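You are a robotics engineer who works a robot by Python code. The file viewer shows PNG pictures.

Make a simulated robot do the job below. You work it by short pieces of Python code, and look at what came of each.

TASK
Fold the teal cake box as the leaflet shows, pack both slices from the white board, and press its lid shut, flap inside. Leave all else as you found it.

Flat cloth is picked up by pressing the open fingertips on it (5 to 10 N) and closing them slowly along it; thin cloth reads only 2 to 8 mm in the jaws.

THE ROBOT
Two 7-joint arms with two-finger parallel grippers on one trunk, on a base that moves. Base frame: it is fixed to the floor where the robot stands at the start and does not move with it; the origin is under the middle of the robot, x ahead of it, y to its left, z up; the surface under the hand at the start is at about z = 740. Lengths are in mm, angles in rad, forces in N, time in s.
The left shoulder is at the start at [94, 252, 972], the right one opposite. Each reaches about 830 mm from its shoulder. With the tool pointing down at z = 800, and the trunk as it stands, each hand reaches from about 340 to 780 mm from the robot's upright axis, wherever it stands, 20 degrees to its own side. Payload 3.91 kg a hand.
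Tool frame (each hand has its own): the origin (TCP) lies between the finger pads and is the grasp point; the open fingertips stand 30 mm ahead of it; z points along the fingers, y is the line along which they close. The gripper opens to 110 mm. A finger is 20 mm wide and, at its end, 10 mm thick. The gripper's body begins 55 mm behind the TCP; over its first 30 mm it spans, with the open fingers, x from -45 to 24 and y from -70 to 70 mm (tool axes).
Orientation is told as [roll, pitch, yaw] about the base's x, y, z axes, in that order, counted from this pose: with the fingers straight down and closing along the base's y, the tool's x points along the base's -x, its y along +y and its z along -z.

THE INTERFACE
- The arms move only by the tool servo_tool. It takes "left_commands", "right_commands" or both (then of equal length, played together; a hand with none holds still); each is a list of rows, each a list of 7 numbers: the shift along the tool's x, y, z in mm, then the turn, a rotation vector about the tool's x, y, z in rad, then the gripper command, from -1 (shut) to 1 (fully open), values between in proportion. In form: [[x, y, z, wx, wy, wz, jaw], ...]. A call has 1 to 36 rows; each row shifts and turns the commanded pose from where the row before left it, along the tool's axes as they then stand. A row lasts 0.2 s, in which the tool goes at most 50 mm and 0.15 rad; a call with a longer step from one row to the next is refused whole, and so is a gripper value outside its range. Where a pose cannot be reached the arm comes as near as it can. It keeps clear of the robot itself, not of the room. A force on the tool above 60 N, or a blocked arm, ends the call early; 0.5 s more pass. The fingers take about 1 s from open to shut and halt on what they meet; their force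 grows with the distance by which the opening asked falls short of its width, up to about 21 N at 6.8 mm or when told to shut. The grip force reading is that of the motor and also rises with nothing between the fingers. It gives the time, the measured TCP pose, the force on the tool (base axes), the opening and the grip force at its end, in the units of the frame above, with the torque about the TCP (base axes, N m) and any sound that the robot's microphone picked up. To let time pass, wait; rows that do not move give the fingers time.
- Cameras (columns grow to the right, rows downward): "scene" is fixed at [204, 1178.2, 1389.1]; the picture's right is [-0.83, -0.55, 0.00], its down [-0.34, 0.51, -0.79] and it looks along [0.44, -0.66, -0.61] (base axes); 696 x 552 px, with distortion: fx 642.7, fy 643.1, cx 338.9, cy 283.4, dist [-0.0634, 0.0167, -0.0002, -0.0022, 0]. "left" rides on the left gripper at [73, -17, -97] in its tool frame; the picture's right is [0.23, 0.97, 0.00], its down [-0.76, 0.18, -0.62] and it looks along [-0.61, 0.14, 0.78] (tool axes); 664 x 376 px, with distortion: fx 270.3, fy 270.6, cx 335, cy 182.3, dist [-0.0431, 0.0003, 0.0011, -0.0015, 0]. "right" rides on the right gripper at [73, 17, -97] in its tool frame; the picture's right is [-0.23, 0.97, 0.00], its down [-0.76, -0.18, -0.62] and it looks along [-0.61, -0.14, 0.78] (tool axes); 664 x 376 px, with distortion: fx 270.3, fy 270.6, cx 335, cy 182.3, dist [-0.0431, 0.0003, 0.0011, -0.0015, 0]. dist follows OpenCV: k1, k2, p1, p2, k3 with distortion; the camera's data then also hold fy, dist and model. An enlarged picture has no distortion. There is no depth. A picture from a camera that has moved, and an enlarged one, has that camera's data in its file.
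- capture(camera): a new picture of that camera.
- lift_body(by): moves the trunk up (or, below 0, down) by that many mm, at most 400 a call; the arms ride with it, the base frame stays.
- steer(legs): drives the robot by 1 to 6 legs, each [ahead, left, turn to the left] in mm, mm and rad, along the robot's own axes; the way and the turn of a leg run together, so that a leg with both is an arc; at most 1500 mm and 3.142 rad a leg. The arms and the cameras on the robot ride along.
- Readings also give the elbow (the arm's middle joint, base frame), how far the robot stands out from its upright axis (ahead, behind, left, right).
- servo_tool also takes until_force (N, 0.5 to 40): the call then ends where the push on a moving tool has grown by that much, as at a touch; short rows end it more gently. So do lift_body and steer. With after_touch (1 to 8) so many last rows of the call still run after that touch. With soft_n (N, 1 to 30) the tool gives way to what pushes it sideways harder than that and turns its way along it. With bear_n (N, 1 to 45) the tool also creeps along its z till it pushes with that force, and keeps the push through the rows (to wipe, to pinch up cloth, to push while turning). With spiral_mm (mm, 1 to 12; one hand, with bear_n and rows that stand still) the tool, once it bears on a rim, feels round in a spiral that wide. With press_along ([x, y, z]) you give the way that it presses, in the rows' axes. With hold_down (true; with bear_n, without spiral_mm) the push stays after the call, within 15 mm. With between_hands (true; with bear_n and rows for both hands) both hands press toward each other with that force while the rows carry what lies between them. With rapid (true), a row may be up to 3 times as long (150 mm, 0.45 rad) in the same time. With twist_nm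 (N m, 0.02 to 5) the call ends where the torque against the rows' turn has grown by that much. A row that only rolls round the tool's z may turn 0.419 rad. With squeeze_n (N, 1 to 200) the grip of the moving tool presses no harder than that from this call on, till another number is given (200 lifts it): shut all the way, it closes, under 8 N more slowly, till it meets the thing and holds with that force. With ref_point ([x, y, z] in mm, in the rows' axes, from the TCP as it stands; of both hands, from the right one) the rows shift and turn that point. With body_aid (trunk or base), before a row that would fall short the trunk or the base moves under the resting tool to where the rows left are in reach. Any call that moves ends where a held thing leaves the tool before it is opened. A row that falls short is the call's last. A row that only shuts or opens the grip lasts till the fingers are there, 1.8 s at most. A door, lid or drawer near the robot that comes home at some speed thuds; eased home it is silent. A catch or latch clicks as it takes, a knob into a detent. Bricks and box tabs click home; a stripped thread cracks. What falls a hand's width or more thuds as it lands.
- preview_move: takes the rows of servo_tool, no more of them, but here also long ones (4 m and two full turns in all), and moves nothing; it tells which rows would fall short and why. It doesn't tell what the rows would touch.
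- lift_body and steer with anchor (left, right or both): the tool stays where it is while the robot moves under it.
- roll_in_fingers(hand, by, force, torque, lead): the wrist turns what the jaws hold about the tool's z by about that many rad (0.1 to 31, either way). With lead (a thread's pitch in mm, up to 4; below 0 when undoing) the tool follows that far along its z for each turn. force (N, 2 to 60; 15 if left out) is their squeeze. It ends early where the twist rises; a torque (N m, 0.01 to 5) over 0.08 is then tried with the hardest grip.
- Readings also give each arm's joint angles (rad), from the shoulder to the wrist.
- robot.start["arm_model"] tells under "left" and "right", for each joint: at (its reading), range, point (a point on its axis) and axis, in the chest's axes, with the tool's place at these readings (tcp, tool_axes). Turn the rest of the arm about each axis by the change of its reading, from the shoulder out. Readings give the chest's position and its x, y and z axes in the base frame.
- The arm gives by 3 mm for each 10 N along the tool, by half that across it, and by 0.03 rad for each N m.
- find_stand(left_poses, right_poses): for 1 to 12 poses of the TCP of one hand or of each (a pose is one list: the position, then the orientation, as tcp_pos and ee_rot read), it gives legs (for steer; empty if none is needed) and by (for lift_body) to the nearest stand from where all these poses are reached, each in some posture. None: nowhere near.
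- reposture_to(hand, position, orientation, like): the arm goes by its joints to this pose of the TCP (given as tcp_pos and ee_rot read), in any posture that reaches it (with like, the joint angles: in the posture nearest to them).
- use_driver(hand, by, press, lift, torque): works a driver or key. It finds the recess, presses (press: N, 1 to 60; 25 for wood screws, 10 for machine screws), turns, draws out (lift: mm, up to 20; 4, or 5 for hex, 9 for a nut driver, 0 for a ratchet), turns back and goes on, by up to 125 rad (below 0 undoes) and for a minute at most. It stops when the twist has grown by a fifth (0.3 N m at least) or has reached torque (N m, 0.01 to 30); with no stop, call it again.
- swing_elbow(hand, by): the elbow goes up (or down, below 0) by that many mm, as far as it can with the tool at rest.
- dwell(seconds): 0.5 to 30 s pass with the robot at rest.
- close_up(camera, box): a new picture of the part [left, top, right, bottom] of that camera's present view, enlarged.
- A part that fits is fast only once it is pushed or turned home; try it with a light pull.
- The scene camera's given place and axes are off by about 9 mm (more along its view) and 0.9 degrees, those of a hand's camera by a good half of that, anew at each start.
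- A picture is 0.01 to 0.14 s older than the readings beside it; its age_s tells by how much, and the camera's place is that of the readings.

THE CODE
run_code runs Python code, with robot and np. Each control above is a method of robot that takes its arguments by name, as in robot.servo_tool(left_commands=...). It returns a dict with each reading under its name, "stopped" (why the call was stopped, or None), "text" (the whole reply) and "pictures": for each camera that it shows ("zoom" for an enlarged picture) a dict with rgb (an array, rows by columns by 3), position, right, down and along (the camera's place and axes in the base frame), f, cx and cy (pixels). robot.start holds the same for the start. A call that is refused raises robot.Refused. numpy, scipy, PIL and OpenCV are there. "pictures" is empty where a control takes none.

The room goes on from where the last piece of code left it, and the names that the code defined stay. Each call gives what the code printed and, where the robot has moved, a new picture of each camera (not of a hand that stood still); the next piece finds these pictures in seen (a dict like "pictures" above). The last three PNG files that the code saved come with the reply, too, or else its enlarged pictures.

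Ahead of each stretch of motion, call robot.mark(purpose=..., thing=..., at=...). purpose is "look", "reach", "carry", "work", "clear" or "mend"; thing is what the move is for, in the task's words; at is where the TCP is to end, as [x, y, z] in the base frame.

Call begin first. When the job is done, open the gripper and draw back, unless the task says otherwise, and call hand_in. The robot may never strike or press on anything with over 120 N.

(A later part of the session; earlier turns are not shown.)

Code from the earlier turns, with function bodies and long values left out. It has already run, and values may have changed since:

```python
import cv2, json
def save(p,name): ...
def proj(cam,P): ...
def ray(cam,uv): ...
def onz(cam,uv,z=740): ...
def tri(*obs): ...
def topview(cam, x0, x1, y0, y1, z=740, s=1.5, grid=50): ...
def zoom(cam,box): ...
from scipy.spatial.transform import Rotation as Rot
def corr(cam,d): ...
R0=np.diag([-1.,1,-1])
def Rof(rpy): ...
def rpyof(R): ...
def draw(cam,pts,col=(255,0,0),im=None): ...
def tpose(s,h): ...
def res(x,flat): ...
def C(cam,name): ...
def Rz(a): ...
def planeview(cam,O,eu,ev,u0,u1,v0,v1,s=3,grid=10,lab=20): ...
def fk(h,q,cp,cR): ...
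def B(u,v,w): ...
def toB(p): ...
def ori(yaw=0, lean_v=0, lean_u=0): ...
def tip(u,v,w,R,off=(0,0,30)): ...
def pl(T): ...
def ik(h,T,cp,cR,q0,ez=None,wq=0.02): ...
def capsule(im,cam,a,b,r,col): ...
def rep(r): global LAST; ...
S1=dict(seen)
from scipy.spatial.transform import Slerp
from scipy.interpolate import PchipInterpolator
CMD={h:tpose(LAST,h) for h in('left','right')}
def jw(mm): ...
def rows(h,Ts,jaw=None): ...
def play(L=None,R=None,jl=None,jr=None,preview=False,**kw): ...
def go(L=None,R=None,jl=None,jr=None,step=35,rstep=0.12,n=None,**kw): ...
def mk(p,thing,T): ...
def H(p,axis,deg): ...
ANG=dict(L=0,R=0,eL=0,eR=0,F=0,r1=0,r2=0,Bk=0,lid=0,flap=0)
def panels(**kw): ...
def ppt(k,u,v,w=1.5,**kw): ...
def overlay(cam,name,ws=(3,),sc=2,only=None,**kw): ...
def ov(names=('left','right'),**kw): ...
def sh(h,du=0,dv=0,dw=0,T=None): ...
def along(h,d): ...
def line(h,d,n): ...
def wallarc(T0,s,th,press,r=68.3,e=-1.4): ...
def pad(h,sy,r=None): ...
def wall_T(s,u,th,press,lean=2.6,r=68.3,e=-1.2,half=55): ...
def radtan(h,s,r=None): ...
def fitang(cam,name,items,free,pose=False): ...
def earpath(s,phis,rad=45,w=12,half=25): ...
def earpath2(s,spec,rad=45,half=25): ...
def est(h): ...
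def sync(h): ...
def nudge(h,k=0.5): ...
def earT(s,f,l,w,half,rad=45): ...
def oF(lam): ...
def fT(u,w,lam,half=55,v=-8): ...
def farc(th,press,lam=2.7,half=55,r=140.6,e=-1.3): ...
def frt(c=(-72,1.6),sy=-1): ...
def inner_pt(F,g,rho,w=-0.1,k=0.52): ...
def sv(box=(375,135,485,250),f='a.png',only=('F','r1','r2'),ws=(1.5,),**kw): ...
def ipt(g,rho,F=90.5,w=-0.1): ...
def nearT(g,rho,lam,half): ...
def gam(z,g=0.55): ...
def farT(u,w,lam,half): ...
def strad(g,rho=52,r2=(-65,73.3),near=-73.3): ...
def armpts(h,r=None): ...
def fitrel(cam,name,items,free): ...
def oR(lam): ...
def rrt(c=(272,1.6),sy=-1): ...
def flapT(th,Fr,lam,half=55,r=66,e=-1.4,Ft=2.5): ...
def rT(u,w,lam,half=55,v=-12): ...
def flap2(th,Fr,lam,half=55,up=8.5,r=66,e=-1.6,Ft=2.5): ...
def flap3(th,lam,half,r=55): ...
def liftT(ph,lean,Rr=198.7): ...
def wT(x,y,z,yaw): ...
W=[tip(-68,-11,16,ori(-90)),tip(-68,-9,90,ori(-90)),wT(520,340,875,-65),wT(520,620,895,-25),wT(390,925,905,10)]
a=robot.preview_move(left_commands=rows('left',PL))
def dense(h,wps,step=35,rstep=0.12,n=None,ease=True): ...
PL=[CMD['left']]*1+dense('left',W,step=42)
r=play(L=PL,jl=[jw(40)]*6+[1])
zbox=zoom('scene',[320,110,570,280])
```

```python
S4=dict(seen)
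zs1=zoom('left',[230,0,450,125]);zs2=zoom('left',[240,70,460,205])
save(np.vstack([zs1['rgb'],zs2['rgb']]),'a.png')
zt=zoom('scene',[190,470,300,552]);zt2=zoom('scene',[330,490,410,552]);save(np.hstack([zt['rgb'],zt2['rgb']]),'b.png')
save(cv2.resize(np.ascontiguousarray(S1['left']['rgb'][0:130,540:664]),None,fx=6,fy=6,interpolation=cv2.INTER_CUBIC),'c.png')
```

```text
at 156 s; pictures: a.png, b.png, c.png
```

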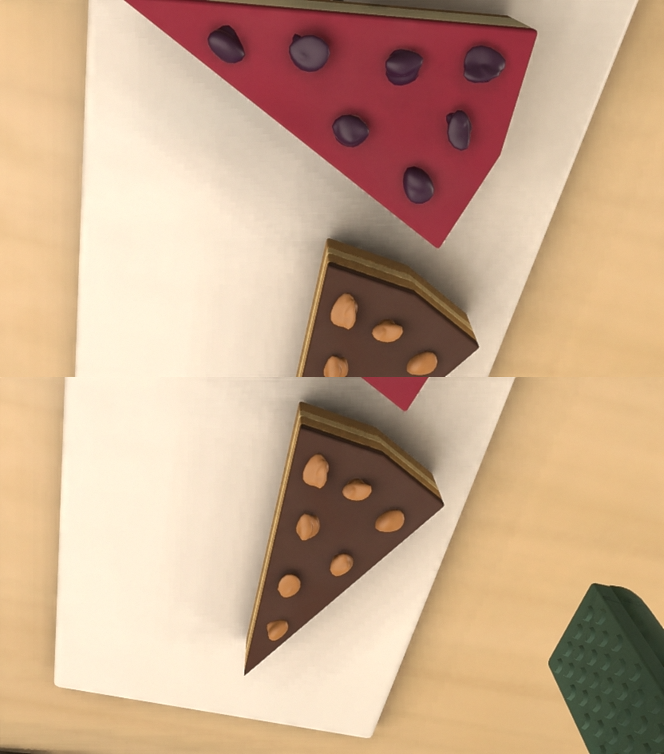

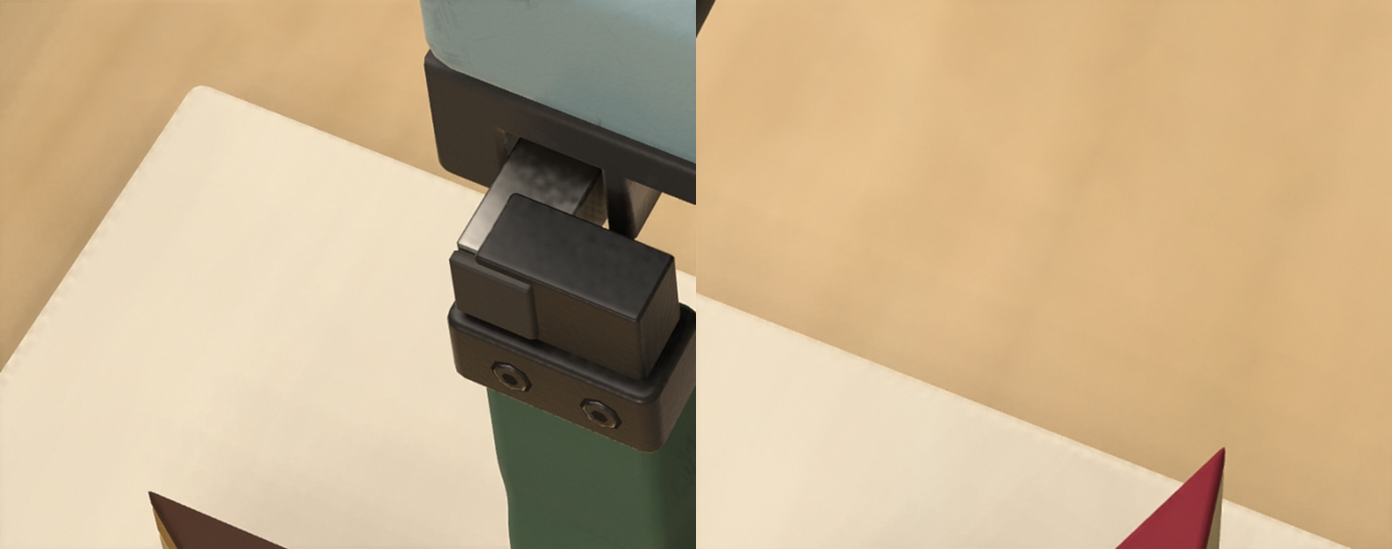

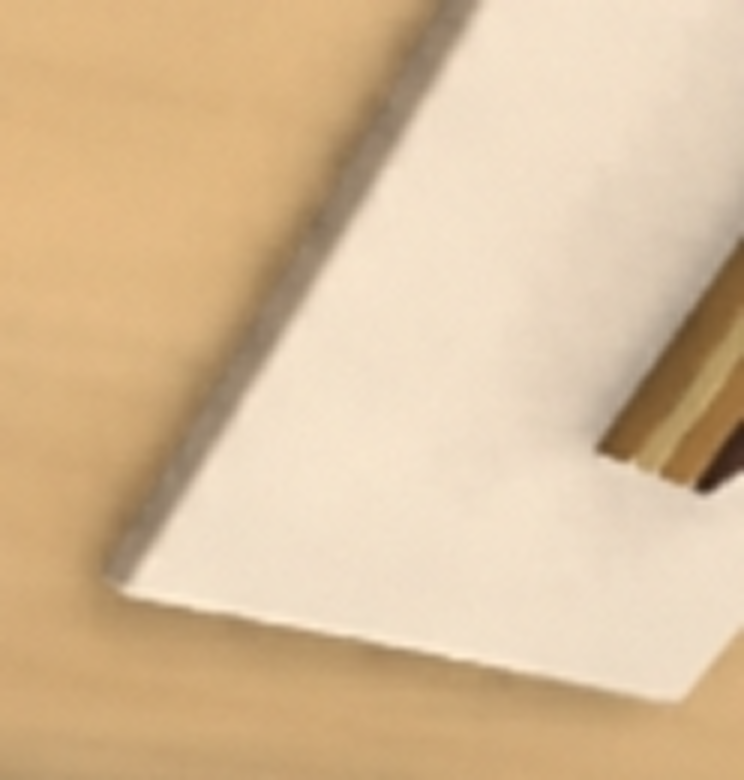

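```python
l1=C(S1['left'],'left');a1=C(zs1,'left');a2=C(zs2,'left');s1=C(zt,'scene');s2=C(zt2,'scene')
f6=lambda x,y:(540+(x+.5)/6-.5,(y+.5)/6-.5)
print('board',tri((l1,f6(120,595)),(a2,(55,686-377)),(s1,(198,83))),tri((l1,f6(682,702)),(a2,(373,738-377))))
ct=tri((l1,f6(703,493)),(a2,(245,675-377)),(s1,(149,491)));print('choc tip',ct,tri((l1,f6(703,493)),(a2,(245,675-377))))
zt_=ct[0][2]
CH=np.array([onz(a2,(x,y-377),zt_) for x,y in((245,675),(301,426),(382,449),(444,505))]);print(CH)
for zb_ in(750,752,754): print(zb_,onz(a2,(300,403-377),zb_),onz(l1,f6(596,448),zb_))
RD=np.array([onz(s2,(1224-696,447),zt_)]+[onz(a1,p,zt_) for p in((536,31),(501,155),(439,247))]);print(RD,onz(a1,(118,-4),zt_))
def desc(Q):
    m=(Q[1]+Q[3])/2;d=m-Q[0];print('sides',np.linalg.norm(Q[1:]-Q[0],axis=1),'width',np.linalg.norm(Q[1]-Q[3]),'axis tip->back',np.degrees(np.arctan2(d[1],d[0])))
desc(CH);desc(RD)
fitang(zbox,'scene',[('R',(69,-159.3,1.5),(428,189)),('L',(69,159.3,1.5),(324,314)),('F',(-140,92.6,1.5),(543,371)),('F',(-140,-92.6,1.5),(628,235)),('Bk',(140,92.5,1.5),(220,347)),('Bk',(140,-92.5,3),(329,227)),('flap',(338,73.5,1.5),(68,151)),('flap',(338,-73.5,1.5),(168,69)),('flap',(272,87,1.5),(57,246))],{'Bk':19,'lid':0,'flap':75},pose=True)
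```

```text
board (array([573.69, 880.02, 748.81]), [np.float64(0.7688501440169214), np.float64(1.8883025701112024), np.float64(2.1621549370694706)]) (array([ 544.36, 1035.28,  751.91]), [np.float64(0.2773691998689708), np.float64(0.2773691998685287)])
choc tip (array([510.46, 955.46, 778.23]), [np.float64(0.5485278031823115), np.float64(1.841092342166088), np.float64(1.7318352731459996)]) (array([510.52, 953.73, 780.17]), [np.float64(0.08631308931943442), np.float64(0.08631308931932108)])
[[511.86 954.14 778.23]
 [404.59 933.68 778.23]
 [400.99 962.75 778.23]
 [410.71 993.22 778.23]]
750 [405.75 934.37 750.  ] [509.82 958.26 750.  ]
752 [405.18 934.08 752.  ] [510.03 955.88 752.  ]
754 [404.61 933.79 754.  ] [510.24 953.5  754.  ]
[[359.51 852.29 778.23]
 [324.54 960.57 778.23]
 [355.04 968.14 778.23]
 [386.03 964.08 778.23]] [361.22 853.67 778.23]
sides [109.2  111.2  108.44] width 59.857510673168925 axis tip->back 174.89435259134362
sides [113.78 115.94 114.9 ] width 61.582709794223746 axis tip->back 92.19756459948613
['Bk', 'lid', 'flap'] [17.23 -0.06 74.59  0.01  1.04 -0.01] res [-2.1 -0.2 -0.9 -2.8  0.8  0.8  1.   0.7  0.3  2.   1.2 -1.4 -0.2 -0.3  0.7 -1.5 -0.7  1.8  0.   0.1 -0. ]
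at 156 s; pictures: none, as the robot has not moved
```

```python
ANG.update(Bk=17.3,lid=0,flap=75);nudge('left',0.6)
def sl(tipxy,ax,d): a=np.radians(ax);return np.array(tipxy)+d*np.array([np.cos(a),np.sin(a)])
g=sl((511,954),174.9,65)
W=[wT(*g,830,-5.1),wT(*g,797,-5.1)]
mk('reach','chocolate slice',wT(*g,755,-5.1))
r=go(L=W,jl=jw(72),step=30);print(r['left_tcp_pos'],g)
c=robot.capture(camera='left')['pictures']['left'];zz=zoom('left',[170,0,520,240])
save(draw(C(zz,'left'),np.r_[CH+[0,0,1],CH*[1,1,0]+[0,0,751]]),'a.png')
```

```text
t 157.6 stopped: None
L tip [-31.09 768.74  55.4 ] rpy [-0.1 -0.3 -9.3] F [-1.12 -0.22 -0.3 ] T [ 0.03 -0.04  0.  ] w 71.7 0.1
R tip [243.78  -8.3  120.39] rpy [-14.   -0.1  89.9] F [ 0.6  -0.04 -0.1 ] T [-0.02  0.05  0.02] w 110.0 0.0
  >> left joints allow a turn about the tool's z of: [2.269, -3.491]
    left meas-cmd [-1.64  0.35 -1.6 ]
[444.6, 960.0, 825.4] [446.26 959.78]
at 158 s; pictures: scene, left, a.png
```

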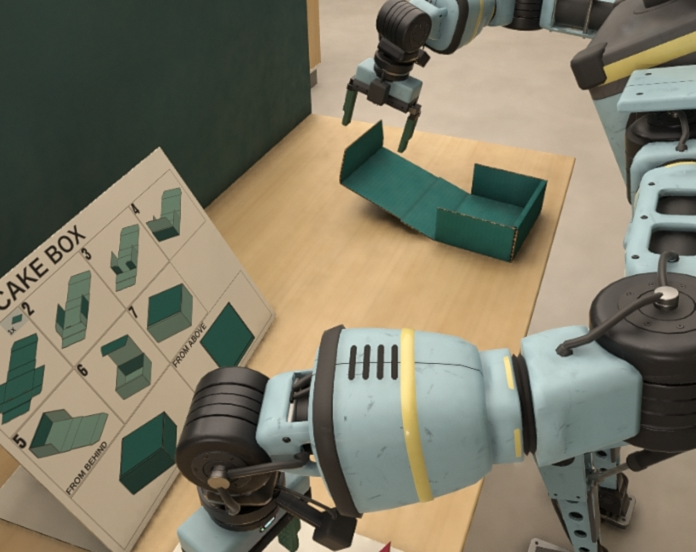

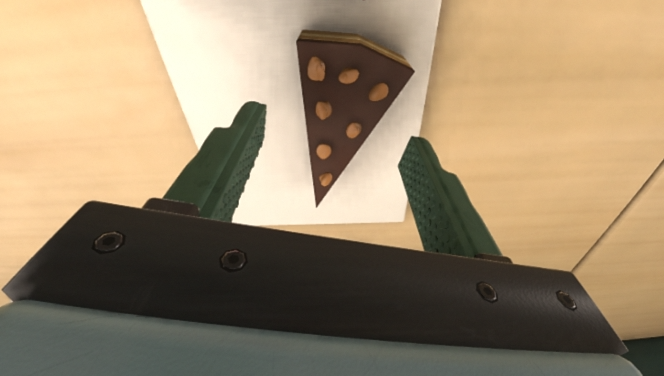

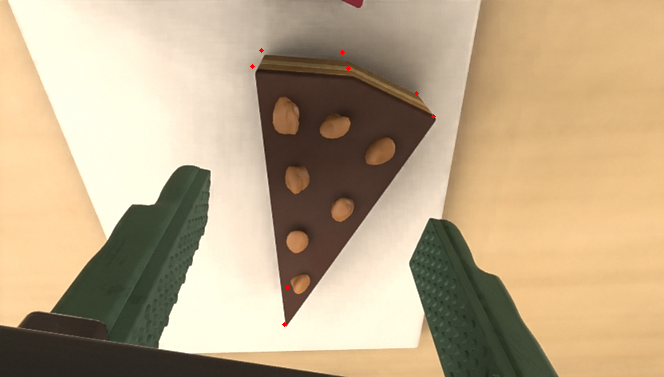

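```python
nudge('left',0.5);g=g+[1,0.7]
mk('reach','chocolate slice',wT(*g,756,-5.1))
r=go(L=[wT(*g,756,-5.1)],jl=jw(58),step=16)
r=play(L=[CMD['left']]*2,jl=-1,squeeze_n=4)
save(zoom('left',[170,0,520,240]),'a.png')
```

```text
t 158.9 stopped: None
L tip [-30.48 770.95  15.2 ] rpy [ 0.3  0.1 -9.2] F [-0.28  0.22  0.3 ] T [-0.01  0.02 -0.02] w 58.1 0.0
R tip [243.68  -8.39 120.49] rpy [-14.   -0.1  89.9] F [ 1.13  0.32 -0.1 ] T [-0.01  0.01 -0.01] w 110.0 0.0
  >> left joints allow a turn about the tool's z of: [2.269, -3.491]
    left meas-cmd [-1.94  1.67 -0.8 ]
t 160.6 stopped: None
L tip [-30.13 770.26  16.2 ] rpy [ 0.2  0.1 -9.2] F [ 0.58 -0.34  0.  ] T [-0.04  0.03 -0.01] w 42.0 2.3
R tip [243.68  -8.39 120.39] rpy [-14.   -0.1  89.9] F [0.27 0.88 0.3 ] T [ 0.02 -0.01  0.03] w 110.0 0.1
  >> left joints allow a turn about the tool's z of: [2.269, -3.491]
    left meas-cmd [-1.58  1.04  0.2 ]
at 161 s; pictures: scene, left, a.png
```

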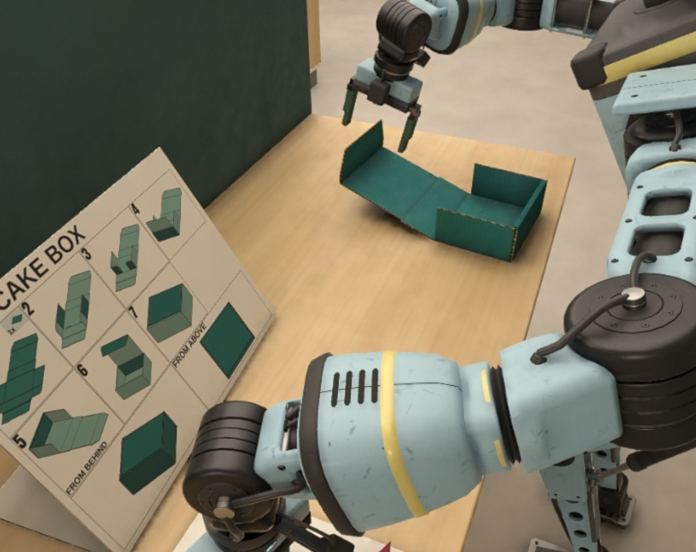

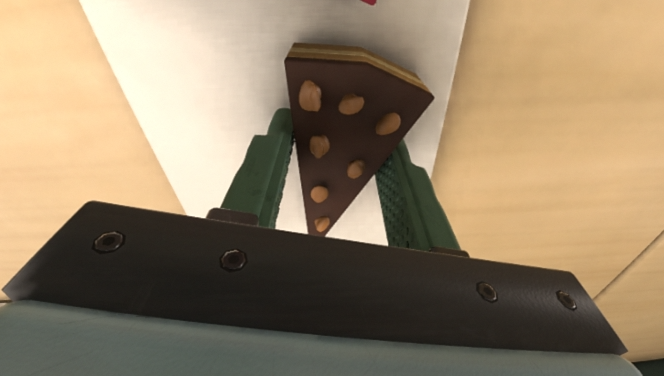

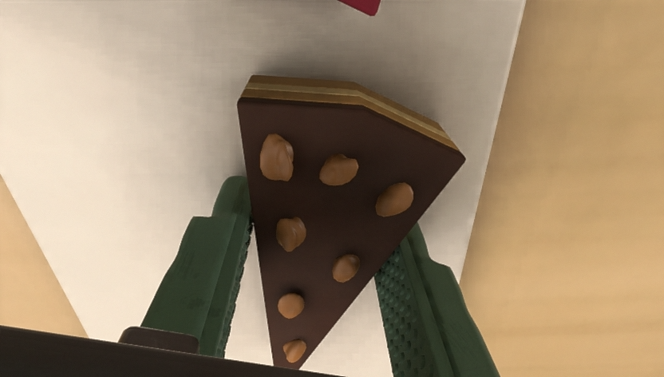

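```python
P=[sh('left',dw=d) for d in(0.5,3,9,18,30,42)]
mk('carry','chocolate slice',P[-1])
r=play(L=P)
save(zoom('left',[170,0,520,240]),'a.png')
```

```text
t 162.4 stopped: None
L tip [-32.79 770.16  60.2 ] rpy [ 0.2 -0.1 -9.2] F [-0.13  0.91 -0.4 ] T [ 0.01 -0.   -0.01] w 39.0 3.5
R tip [243.78  -8.3  120.39] rpy [-14.   -0.1  89.9] F [-0.22  1.12 -0.1 ] T [-0.02 -0.02 -0.04] w 110.0 0.1
  >> left joints allow a turn about the tool's z of: [2.269, -3.491]
    left meas-cmd [-4.3   0.95  2.2 ]
at 162 s; pictures: scene, left, a.png
```

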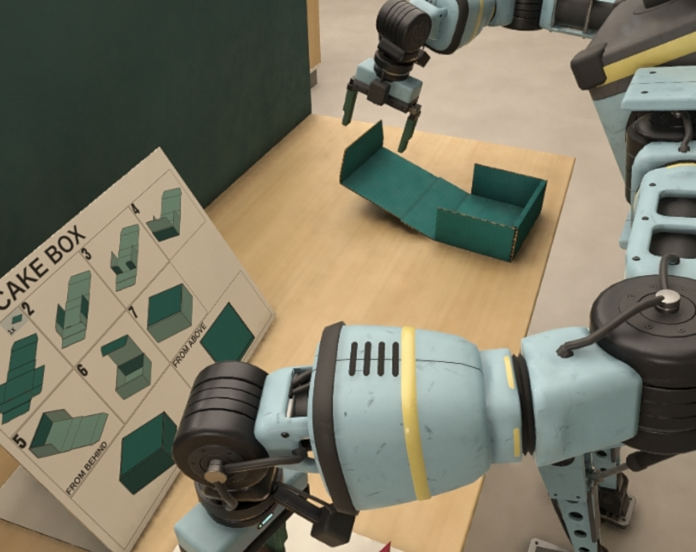

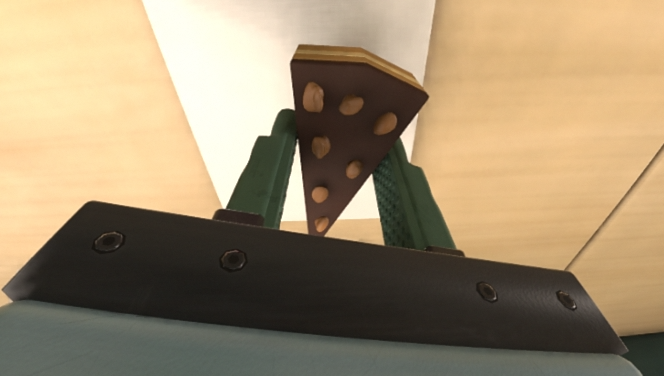

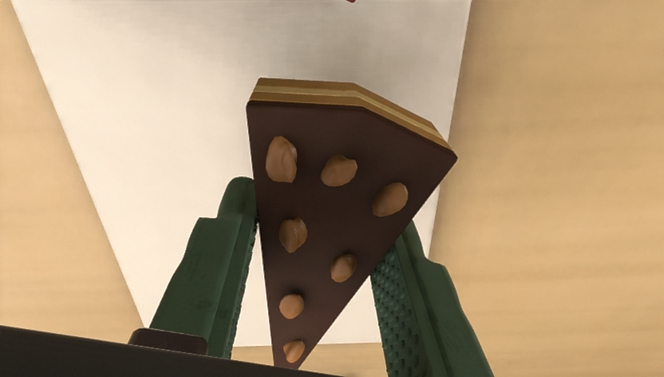

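```python
nudge('left',0.5)
W=[wT(490,800,825,-4),wT(540,600,840,-2),wT(540,380,845,2),tip(0,-40,100,ori(0)),tip(0,-40,12,ori(0))]
PL=dense('left',W,step=40);print(len(PL),robot.preview_move(left_commands=rows('left',PL))['text'])
PL=dense('left',W[:4]+[tip(0,-40,85,ori(0))],step=40)
mk('carry','chocolate slice',PL[-1])
r=play(L=PL,squeeze_n=2.5)
ov(('left',),only=['floor','L','R','r1','r2'])
```

```text
24 every row is in reach
t 167.3 stopped: None
L tip [  2.61 -39.68  83.  ] rpy [-0.2  0.1 -0.1] F [-0.28  0.32 -1.  ] T [-0.02  0.    0.  ] w 38.8 2.7
R tip [243.7   -8.09 120.49] rpy [-14.   -0.1  89.9] F [ 0.02  0.3  -0.5 ] T [-0.01 -0.02  0.02] w 110.0 0.2
  >> left joints allow a turn about the tool's z of: [4.887, -1.222]
    left meas-cmd [ 2.64  0.41 -2.  ]
at 167 s; pictures: scene, left, a.png
```

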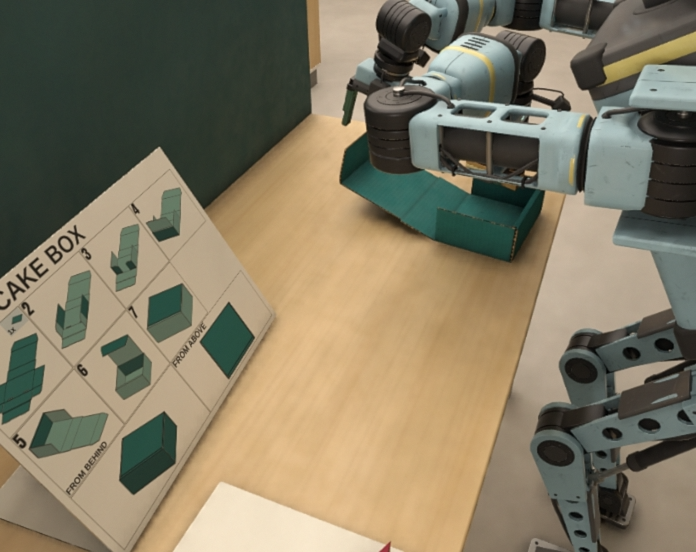

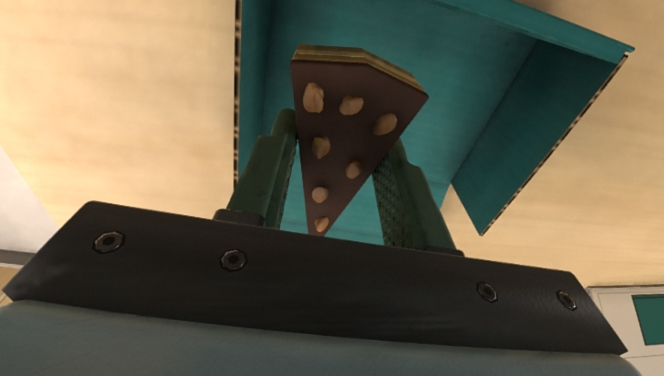

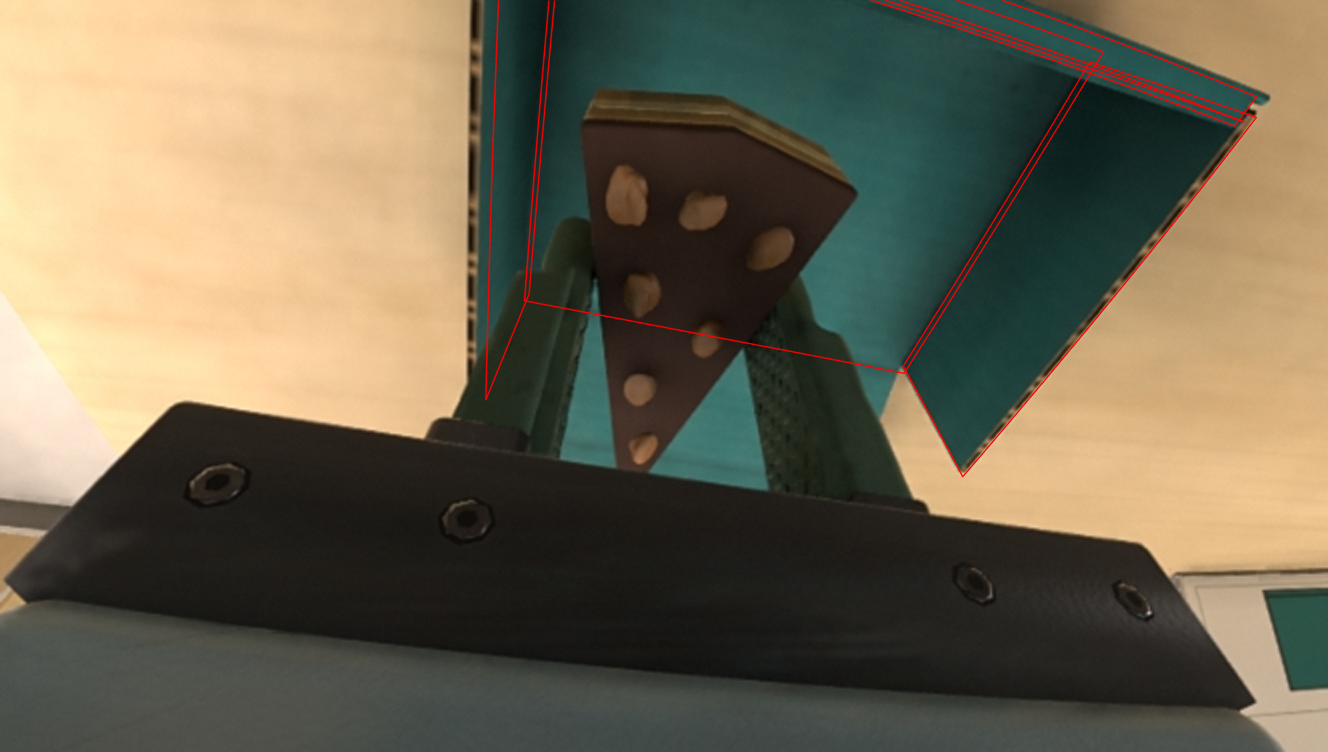

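```python
nudge('left',0.7)
mk('carry','chocolate slice',tip(-2,-40,8.5,ori(0)))
r=go(L=[tip(-2,-40,15,ori(0))],step=20);nudge('left',0.5)
r=play(L=[tip(-2,-40,w,ori(0)) for w in(12,10,8.5,7.5,6.5)],until_force=1.5)
save(zoom('left',[170,0,520,240]),'a.png')
```

```text
t 168.9 stopped: None
L tip [ -3.01 -40.55  15.4 ] rpy [-0.2 -0.1 -0.1] F [-0.14 -0.59 -1.3 ] T [0.02 0.02 0.02] w 38.8 2.8
R tip [243.78  -8.39 120.49] rpy [-14.   -0.1  89.9] F [-0.49  0.14  0.  ] T [-0.01 -0.02  0.03] w 110.0 0.1
  >> left joints allow a turn about the tool's z of: [4.887, -1.222]
    left meas-cmd [-1.04 -0.46  0.4 ]
t 170.8 stopped: stopped in row 5 (left hand): the force on the tool changed by as much as was asked; the commanded pose now lies on the row's line, as far along as the tool got
L tip [ -3.45 -40.36   6.3 ] rpy [0.2 0.4 0.3] F [0.54 0.56 0.  ] T [ 0.01 -0.02  0.01] w 38.8 2.8
R tip [243.68  -8.39 120.39] rpy [-14.   -0.1  89.9] F [ 0.83 -0.96  0.6 ] T [-0.02  0.04  0.  ] w 110.0 0.0
  >> left joints allow a turn about the tool's z of: [4.887, -1.222] | stopped in row 5 (left hand): the force on the tool changed by as much as was asked; the commanded pose now lies on the row's line, as far along as the tool got
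    left meas-cmd [-1.24 -0.45 -0.2 ]
at 171 s; pictures: scene, left, a.png
```

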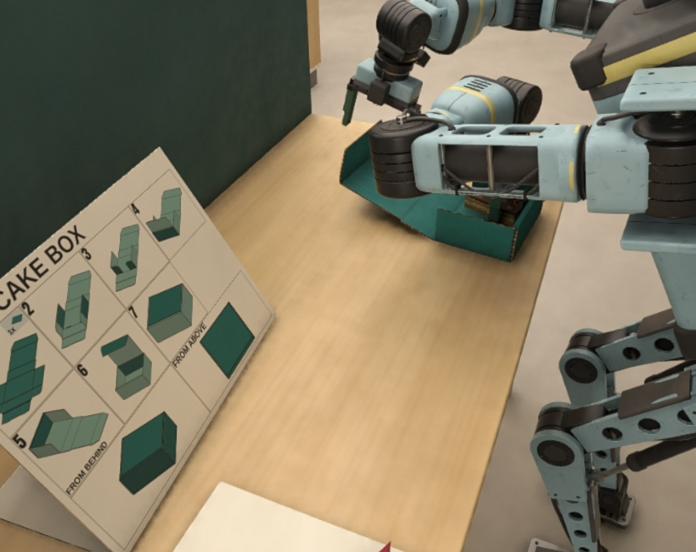

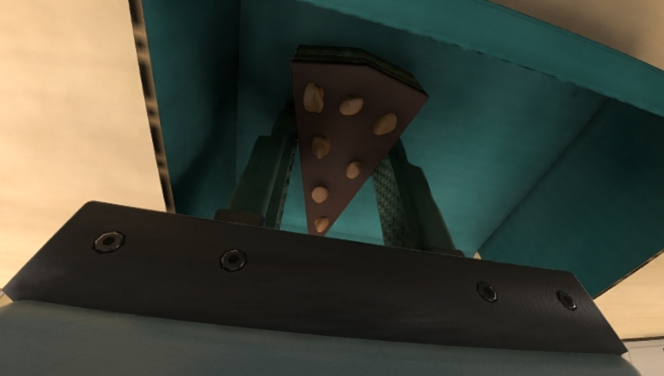

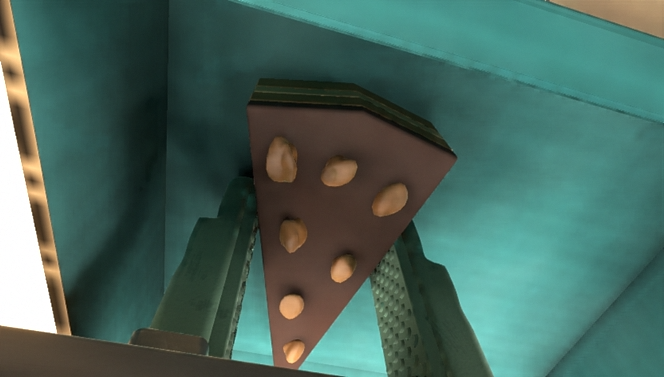

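```python
mk('clear','chocolate slice',CMD['left'])
r=play(L=[CMD['left']],jl=jw(56))
save(zoom('left',[170,0,520,240]),'b.png')
g2=sl((360,854.5),92.2,65)
W=[tip(-3,-40,88,ori(0)),wT(535,360,850,22),wT(510,620,850,55),wT(*g2,835,92.2),wT(*g2,803,92.2)]
PL=dense('left',W,step=42);a=robot.preview_move(left_commands=rows('left',PL));print(len(PL),a['text'])
if 'every row' in a['text']:
    mk('reach','red slice',wT(*g2,757,92.2))
    r=play(L=PL,jl=[jw(56)]*6+[jw(72)]);print(r['left_tcp_pos'],g2)
    zz=zoom('left',[170,0,520,240]);save(zz,'a.png');save(gam(zoom('scene',[420,150,560,270]),.7),'c.png')
```

```text
t 171.4 stopped: None
L tip [ -3.55 -40.35   6.3 ] rpy [0.2 0.4 0.3] F [0.74 0.55 0.6 ] T [0.02 0.02 0.01] w 55.5 0.1
R tip [243.68  -8.39 120.39] rpy [-14.   -0.1  89.9] F [ 0.09 -0.11 -1.6 ] T [-0.02  0.02  0.01] w 110.0 0.1
  >> left joints allow a turn about the tool's z of: [4.887, -1.222]
    left meas-cmd [-0.02  0.09  0.  ]
24 every row is in reach
t 176.7 stopped: None
L tip [-122.02  738.21   62.6 ] rpy [-0.3  0.1 87.7] F [ 0.78 -0.26  0.3 ] T [-0.03 -0.02  0.  ] w 71.8 0.0
R tip [243.78  -8.39 120.49] rpy [-14.   -0.1  89.9] F [-0.51 -0.06 -0.1 ] T [-0.02  0.   -0.02] w 110.0 0.0
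  >> left joints allow a turn about the tool's z of: [4.014, -1.745]
    left meas-cmd [-1.06  3.34 -0.4 ]
[356.2, 922.7, 832.6] [357.5  919.45]
at 177 s; pictures: scene, left, b.png, a.png, c.png
```

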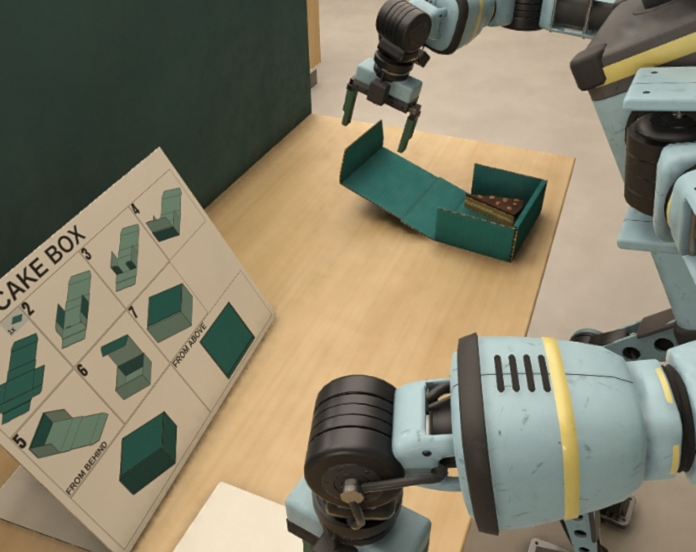

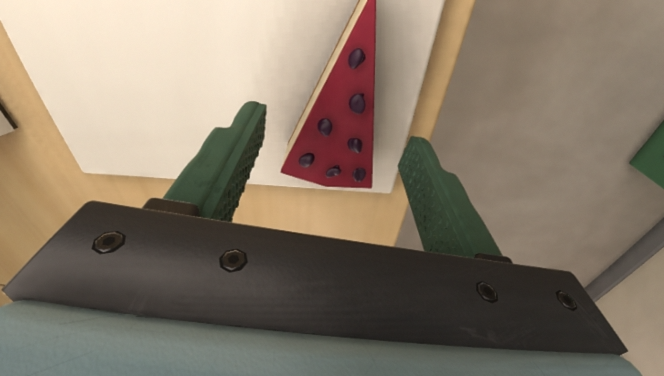

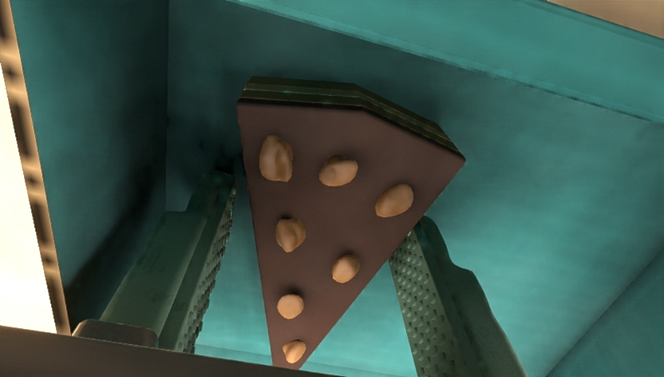

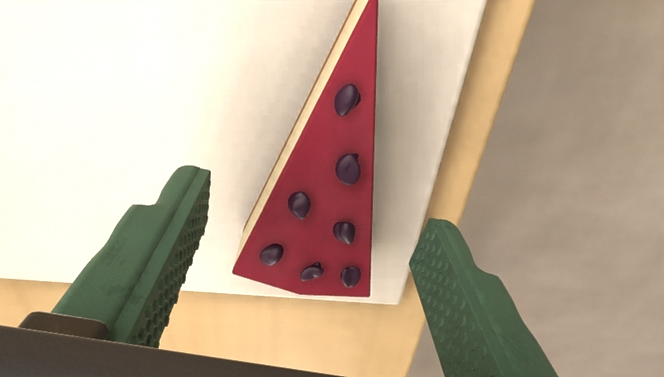

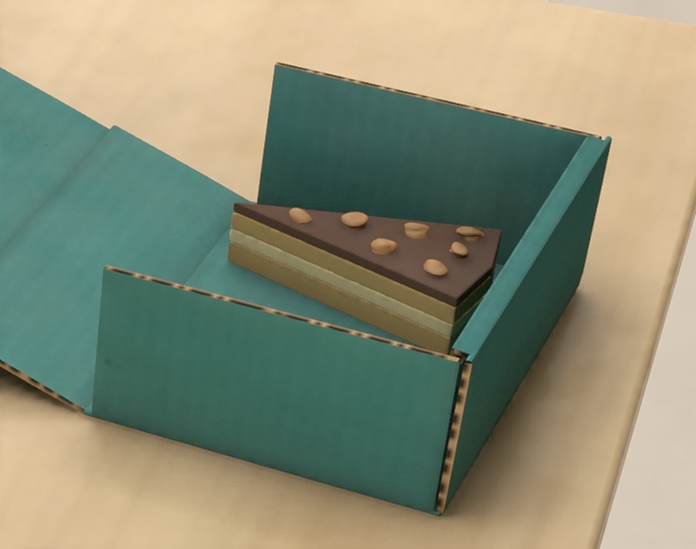

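```python
a3=C(zz,'left')
Q=[tri((a1,p),(a3,q)) for p,q in(((536,31),(370,296)),((501,155),(303,295)),((439,247),(233,272)))]
for q in Q: print(q)
zr_=np.mean([q[0][2] for q in Q]);Q2=np.array([onz(a3,q,zr_) for q in((370,296),(303,295),(233,272),(376,-8))]);print(Q2)
m=(Q2[0]+Q2[2])/2;d=m-Q2[3];axr=np.degrees(np.arctan2(d[1],d[0]));print(axr,np.linalg.norm(Q2[1]-Q2[3]))
g2n=sl(m[:2],axr,-41);print(g2n,g2)
if np.linalg.norm(g2n-g2)<6 and abs(axr-92.2)<3:
    nudge('left',0.7);T=wT(*g2n,757,axr)
    mk('reach','red slice',T)
    r=go(L=[T],jl=jw(58),step=16)
    r=play(L=[CMD['left']]*3,jl=-1,squeeze_n=2.5)
    save(zoom('left',[170,0,520,240]),'a.png')
```

```text
(array([324.84, 957.52, 790.53]), [np.float64(0.3024799351140142), np.float64(0.30247993511403853)])
(array([353.37, 964.16, 791.45]), [np.float64(0.16507666092538356), np.float64(0.16507666092551415)])
(array([383.65, 961.1 , 789.46]), [np.float64(0.31792032344575055), np.float64(0.3179203234457554)])
[[325.04 957.78 790.48]
 [353.06 964.84 790.48]
 [383.89 960.5  790.48]
 [360.18 857.33 790.48]]
93.2146725842193 107.74481050047156
[356.76 918.2 ] [357.5  919.45]
t 177.9 stopped: None
L tip [-120.54  731.99   18.  ] rpy [-0.2  0.2 89. ] F [ 0.65 -0.65  0.4 ] T [-0.02  0.01  0.02] w 57.0 0.0
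R tip [243.68  -8.39 120.39] rpy [-14.   -0.1  89.9] F [-0.5   0.04  0.1 ] T [-0.01 -0.02  0.02] w 110.0 0.0
  >> left joints allow a turn about the tool's z of: [4.014, -1.745]
    left meas-cmd [ 1.32 -1.61  1.  ]
t 180.5 stopped: None
L tip [-120.7  731.9   18.2] rpy [-0.1  0.2 89. ] F [ 0.83 -0.96 -0.3 ] T [ 0.03 -0.   -0.01] w 36.9 1.8
R tip [243.68  -8.39 120.39] rpy [-14.   -0.1  89.9] F [-0.48  0.24  0.5 ] T [-0.   -0.02 -0.03] w 110.0 0.0
  >> left joints allow a turn about the tool's z of: [4.014, -1.745]
    left meas-cmd [ 1.21 -1.7   1.2 ]
at 181 s; pictures: scene, left, a.png
```

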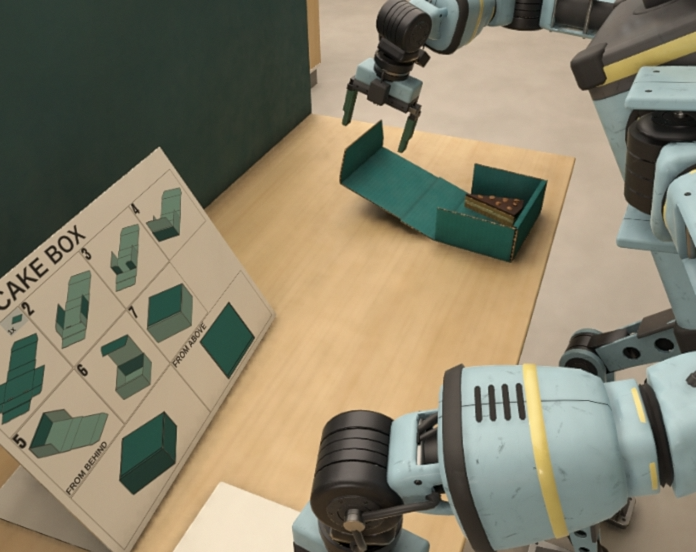

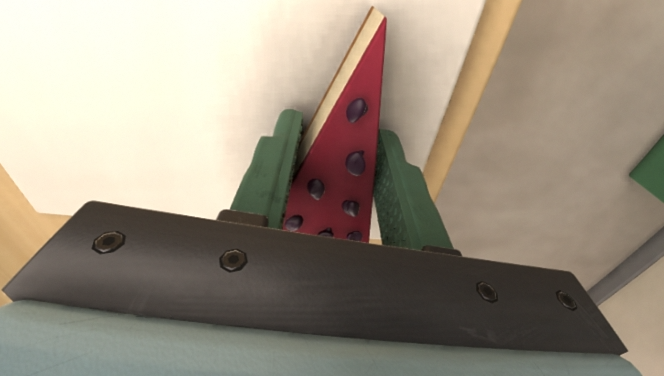

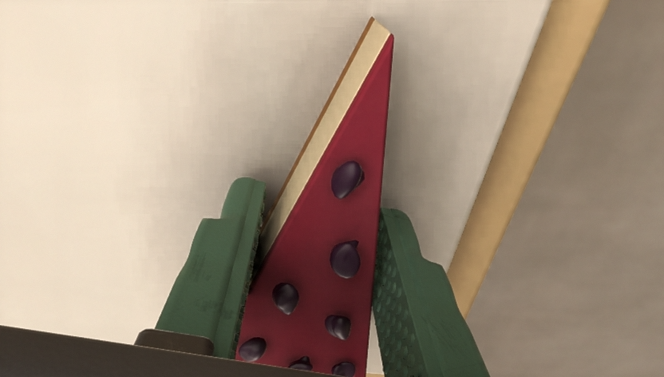

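```python
P=[sh('left',dw=d) for d in(0.5,2.5,6,12,20)]
mk('carry','red slice',P[-1])
r=play(L=P)
save(zoom('left',[170,0,520,240]),'a.png')
```

```text
t 181.8 stopped: None
L tip [-119.74  731.42   38.2 ] rpy [-0.1  0.2 89. ] F [-0.04 -0.5  -1.1 ] T [ 0.    0.02 -0.02] w 36.6 1.8
R tip [243.78  -8.39 120.39] rpy [-14.   -0.1  89.9] F [0.82 0.24 0.  ] T [-0.   -0.02  0.  ] w 110.0 0.0
  >> left joints allow a turn about the tool's z of: [4.189, -1.745]
    left meas-cmd [ 2.18 -2.17  1.2 ]
at 182 s; pictures: scene, left, a.png
```

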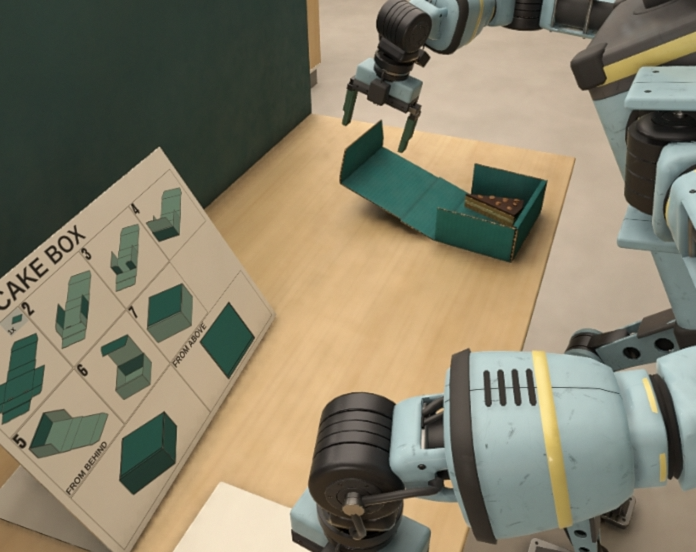

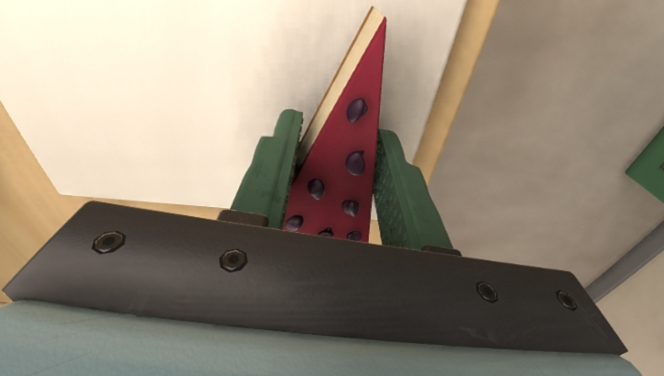

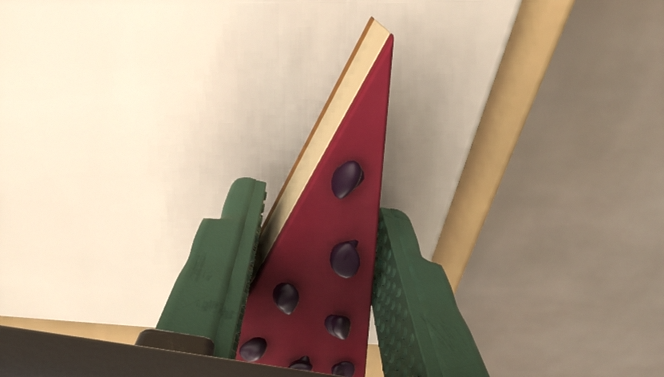

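```python
nudge('left',0.6)
W=[wT(400,850,805,82),wT(520,620,832,55),wT(545,400,842,20),tip(19,36,96,ori(0)),tip(19,36,82,ori(0))]
PL=dense('left',W,step=34);a=robot.preview_move(left_commands=rows('left',PL));print(len(PL),a['text'])
if 'every row' in a['text']:
    mk('carry','red slice',tip(19,36,8.5,ori(0)))
    r=play(L=PL)
    ov(('left',),only=['floor','L','R','r1','r2'])
```

```text
24 every row is in reach
t 187.0 stopped: None
L tip [18.57 37.91 81.1 ] rpy [ 0.1 -0.2  0.1] F [ 0.11  0.19 -1.8 ] T [0.01 0.03 0.01] w 36.6 1.7
R tip [243.71  -7.99 120.39] rpy [-14.   -0.1  89.9] F [-0.29  0.12 -0.2 ] T [-0.02 -0.01 -0.01] w 110.0 0.0
  >> left joints allow a turn about the tool's z of: [4.712, -1.222]
    left meas-cmd [-0.52  1.85 -0.9 ]
at 187 s; pictures: scene, left, a.png
```

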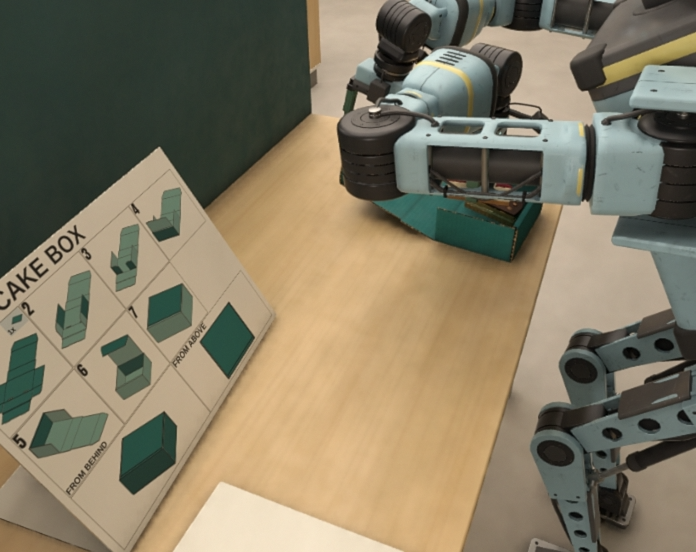

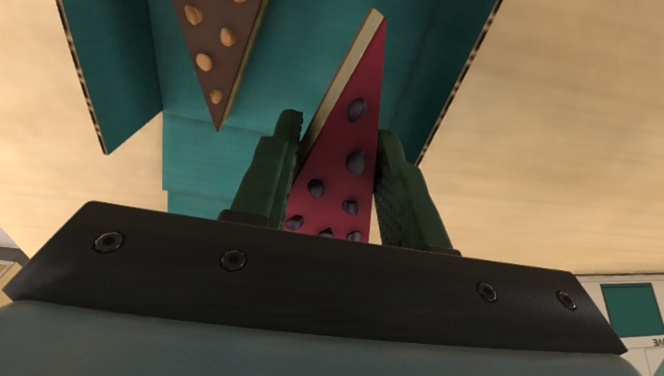

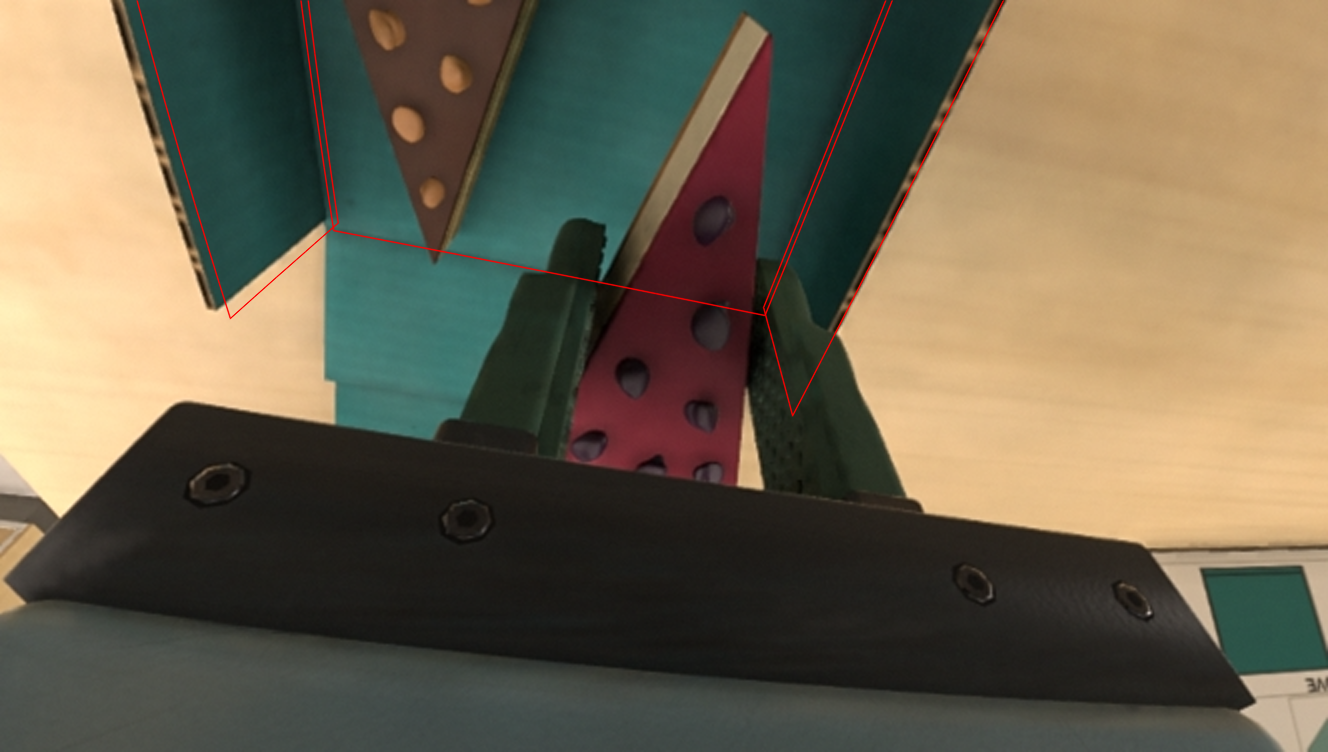

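```python
nudge('left',0.6)
mk('carry','red slice',tip(17.5,35,8.5,ori(0)))
r=go(L=[tip(17.5,35,14,ori(0))],step=20);nudge('left',0.5)
r=play(L=[tip(17.5,35,w,ori(0)) for w in(11.5,10,8.7,7.7,6.7,5.7)],until_force=1.6)
if r['stopped']:
    mk('clear','red slice',CMD['left'])
    r=play(L=[CMD['left']],jl=jw(56))
save(gam(zoom('left',[100,0,520,240]),.8),'a.png')
```

```text
t 188.4 stopped: None
L tip [20.8  33.32 12.2 ] rpy [ 0.1 -0.1  0.1] F [ 0.32 -1.13 -1.1 ] T [ 0.    0.   -0.02] w 36.6 2.1
R tip [243.78  -8.39 120.29] rpy [-14.   -0.1  89.9] F [-0.36 -0.78  0.1 ] T [ 0.02 -0.04  0.02] w 110.0 0.1
  >> left joints allow a turn about the tool's z of: [4.712, -1.396]
    left meas-cmd [ 3.24 -1.74 -1.8 ]
t 189.7 stopped: stopped in row 4 (left hand): the force on the tool changed by as much as was asked; the commanded pose now lies on the row's line, as far along as the tool got
L tip [18.07 33.93  9.1 ] rpy [ 0.1 -0.2  0.1] F [0.71 0.05 0.1 ] T [-0.01 -0.01 -0.01] w 36.7 2.1
R tip [243.68  -8.39 120.39] rpy [-14.   -0.1  89.9] F [ 0.42 -1.13 -0.2 ] T [ 0.    0.   -0.01] w 110.0 0.0
  >> left joints allow a turn about the tool's z of: [4.712, -1.396] | stopped in row 4 (left hand): the force on the tool changed by as much as was asked; the commanded pose now lies on the row's line, as far along as the tool got
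    left meas-cmd [ 0.48 -1.13  3.4 ]
t 190.3 stopped: None
L tip [18.14 33.86  9.2 ] rpy [-0.2  0.3  0.2] F [ 0.15  0.69 -0.2 ] T [-0.03  0.    0.  ] w 55.8 0.0
R tip [243.68  -8.39 120.39] rpy [-14.   -0.1  89.9] F [-0.64 -0.55  0.  ] T [-0.   -0.01  0.02] w 110.0 0.0
  >> left joints allow a turn about the tool's z of: [4.712, -1.396]
    left meas-cmd [0.41 0.08 0.13]
at 190 s; pictures: scene, left, a.png
```

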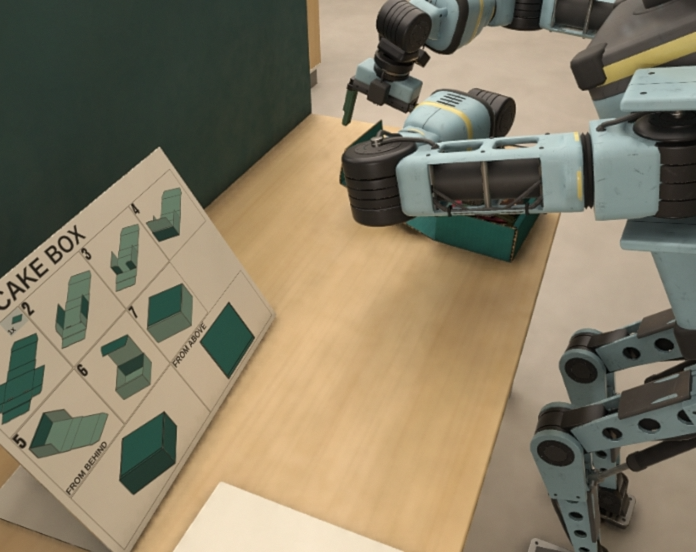

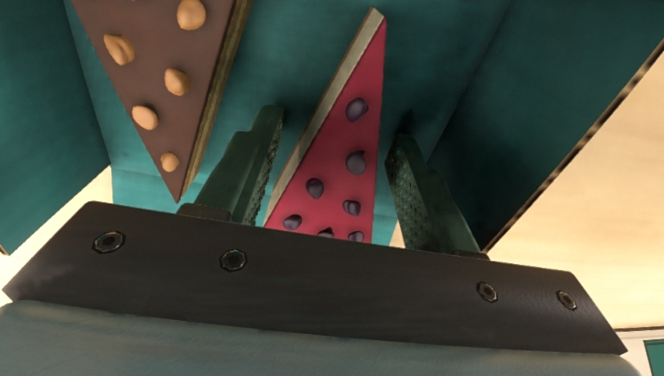

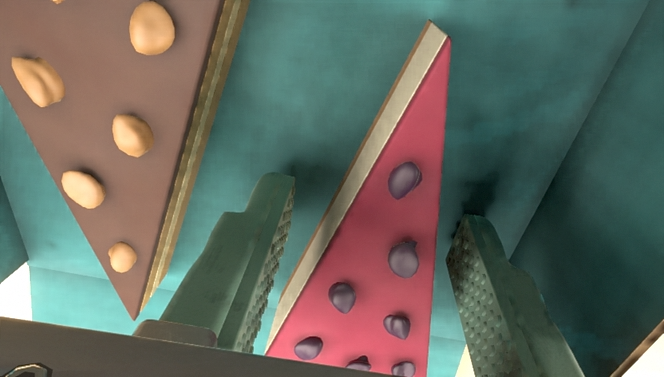

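```python
nudge('right',0.6);nudge('left',0.5)
VR=-20
def edge(b,l): return np.array([72+68*np.cos(np.radians(b))+132*np.cos(np.radians(b+l)),1.6+68*np.sin(np.radians(b))+132*np.sin(np.radians(b+l))])
def edgeT(b,l,lam,half,F=0,fd=0,gap=0,up=14):
    e=edge(b,l)+(1.9+gap)*np.array([np.cos(np.radians(lam)),-np.sin(np.radians(lam))])-F*np.array([.55*np.cos(np.radians(fd)),.45*np.sin(np.radians(fd))])
    return tip(e[0],VR,e[1],oR(lam),(0,-half,30-up))
HL=tip(-77,30,79,ori(0,0,-20))
Lw=[tip(17,34,62,ori(0)),tip(-8,33,90,ori(0,0,-5)),tip(-62,31,92,ori(0,0,-17)),HL]
Rw=[edgeT(17.3,0,-1,50,gap=6)]
go(Lw,Rw,step=24,preview=True)
```

```text
9 left hand would fall short: row 8, 9 (row 8: the arm would meet the robot's body; short by 12.0 mm and 0.035 rad; the last pose is in reach with the trunk moved by 50.0 mm; with body_aid the robot looks for a place from which the rows are in reach)
at 190 s; pictures: scene
```

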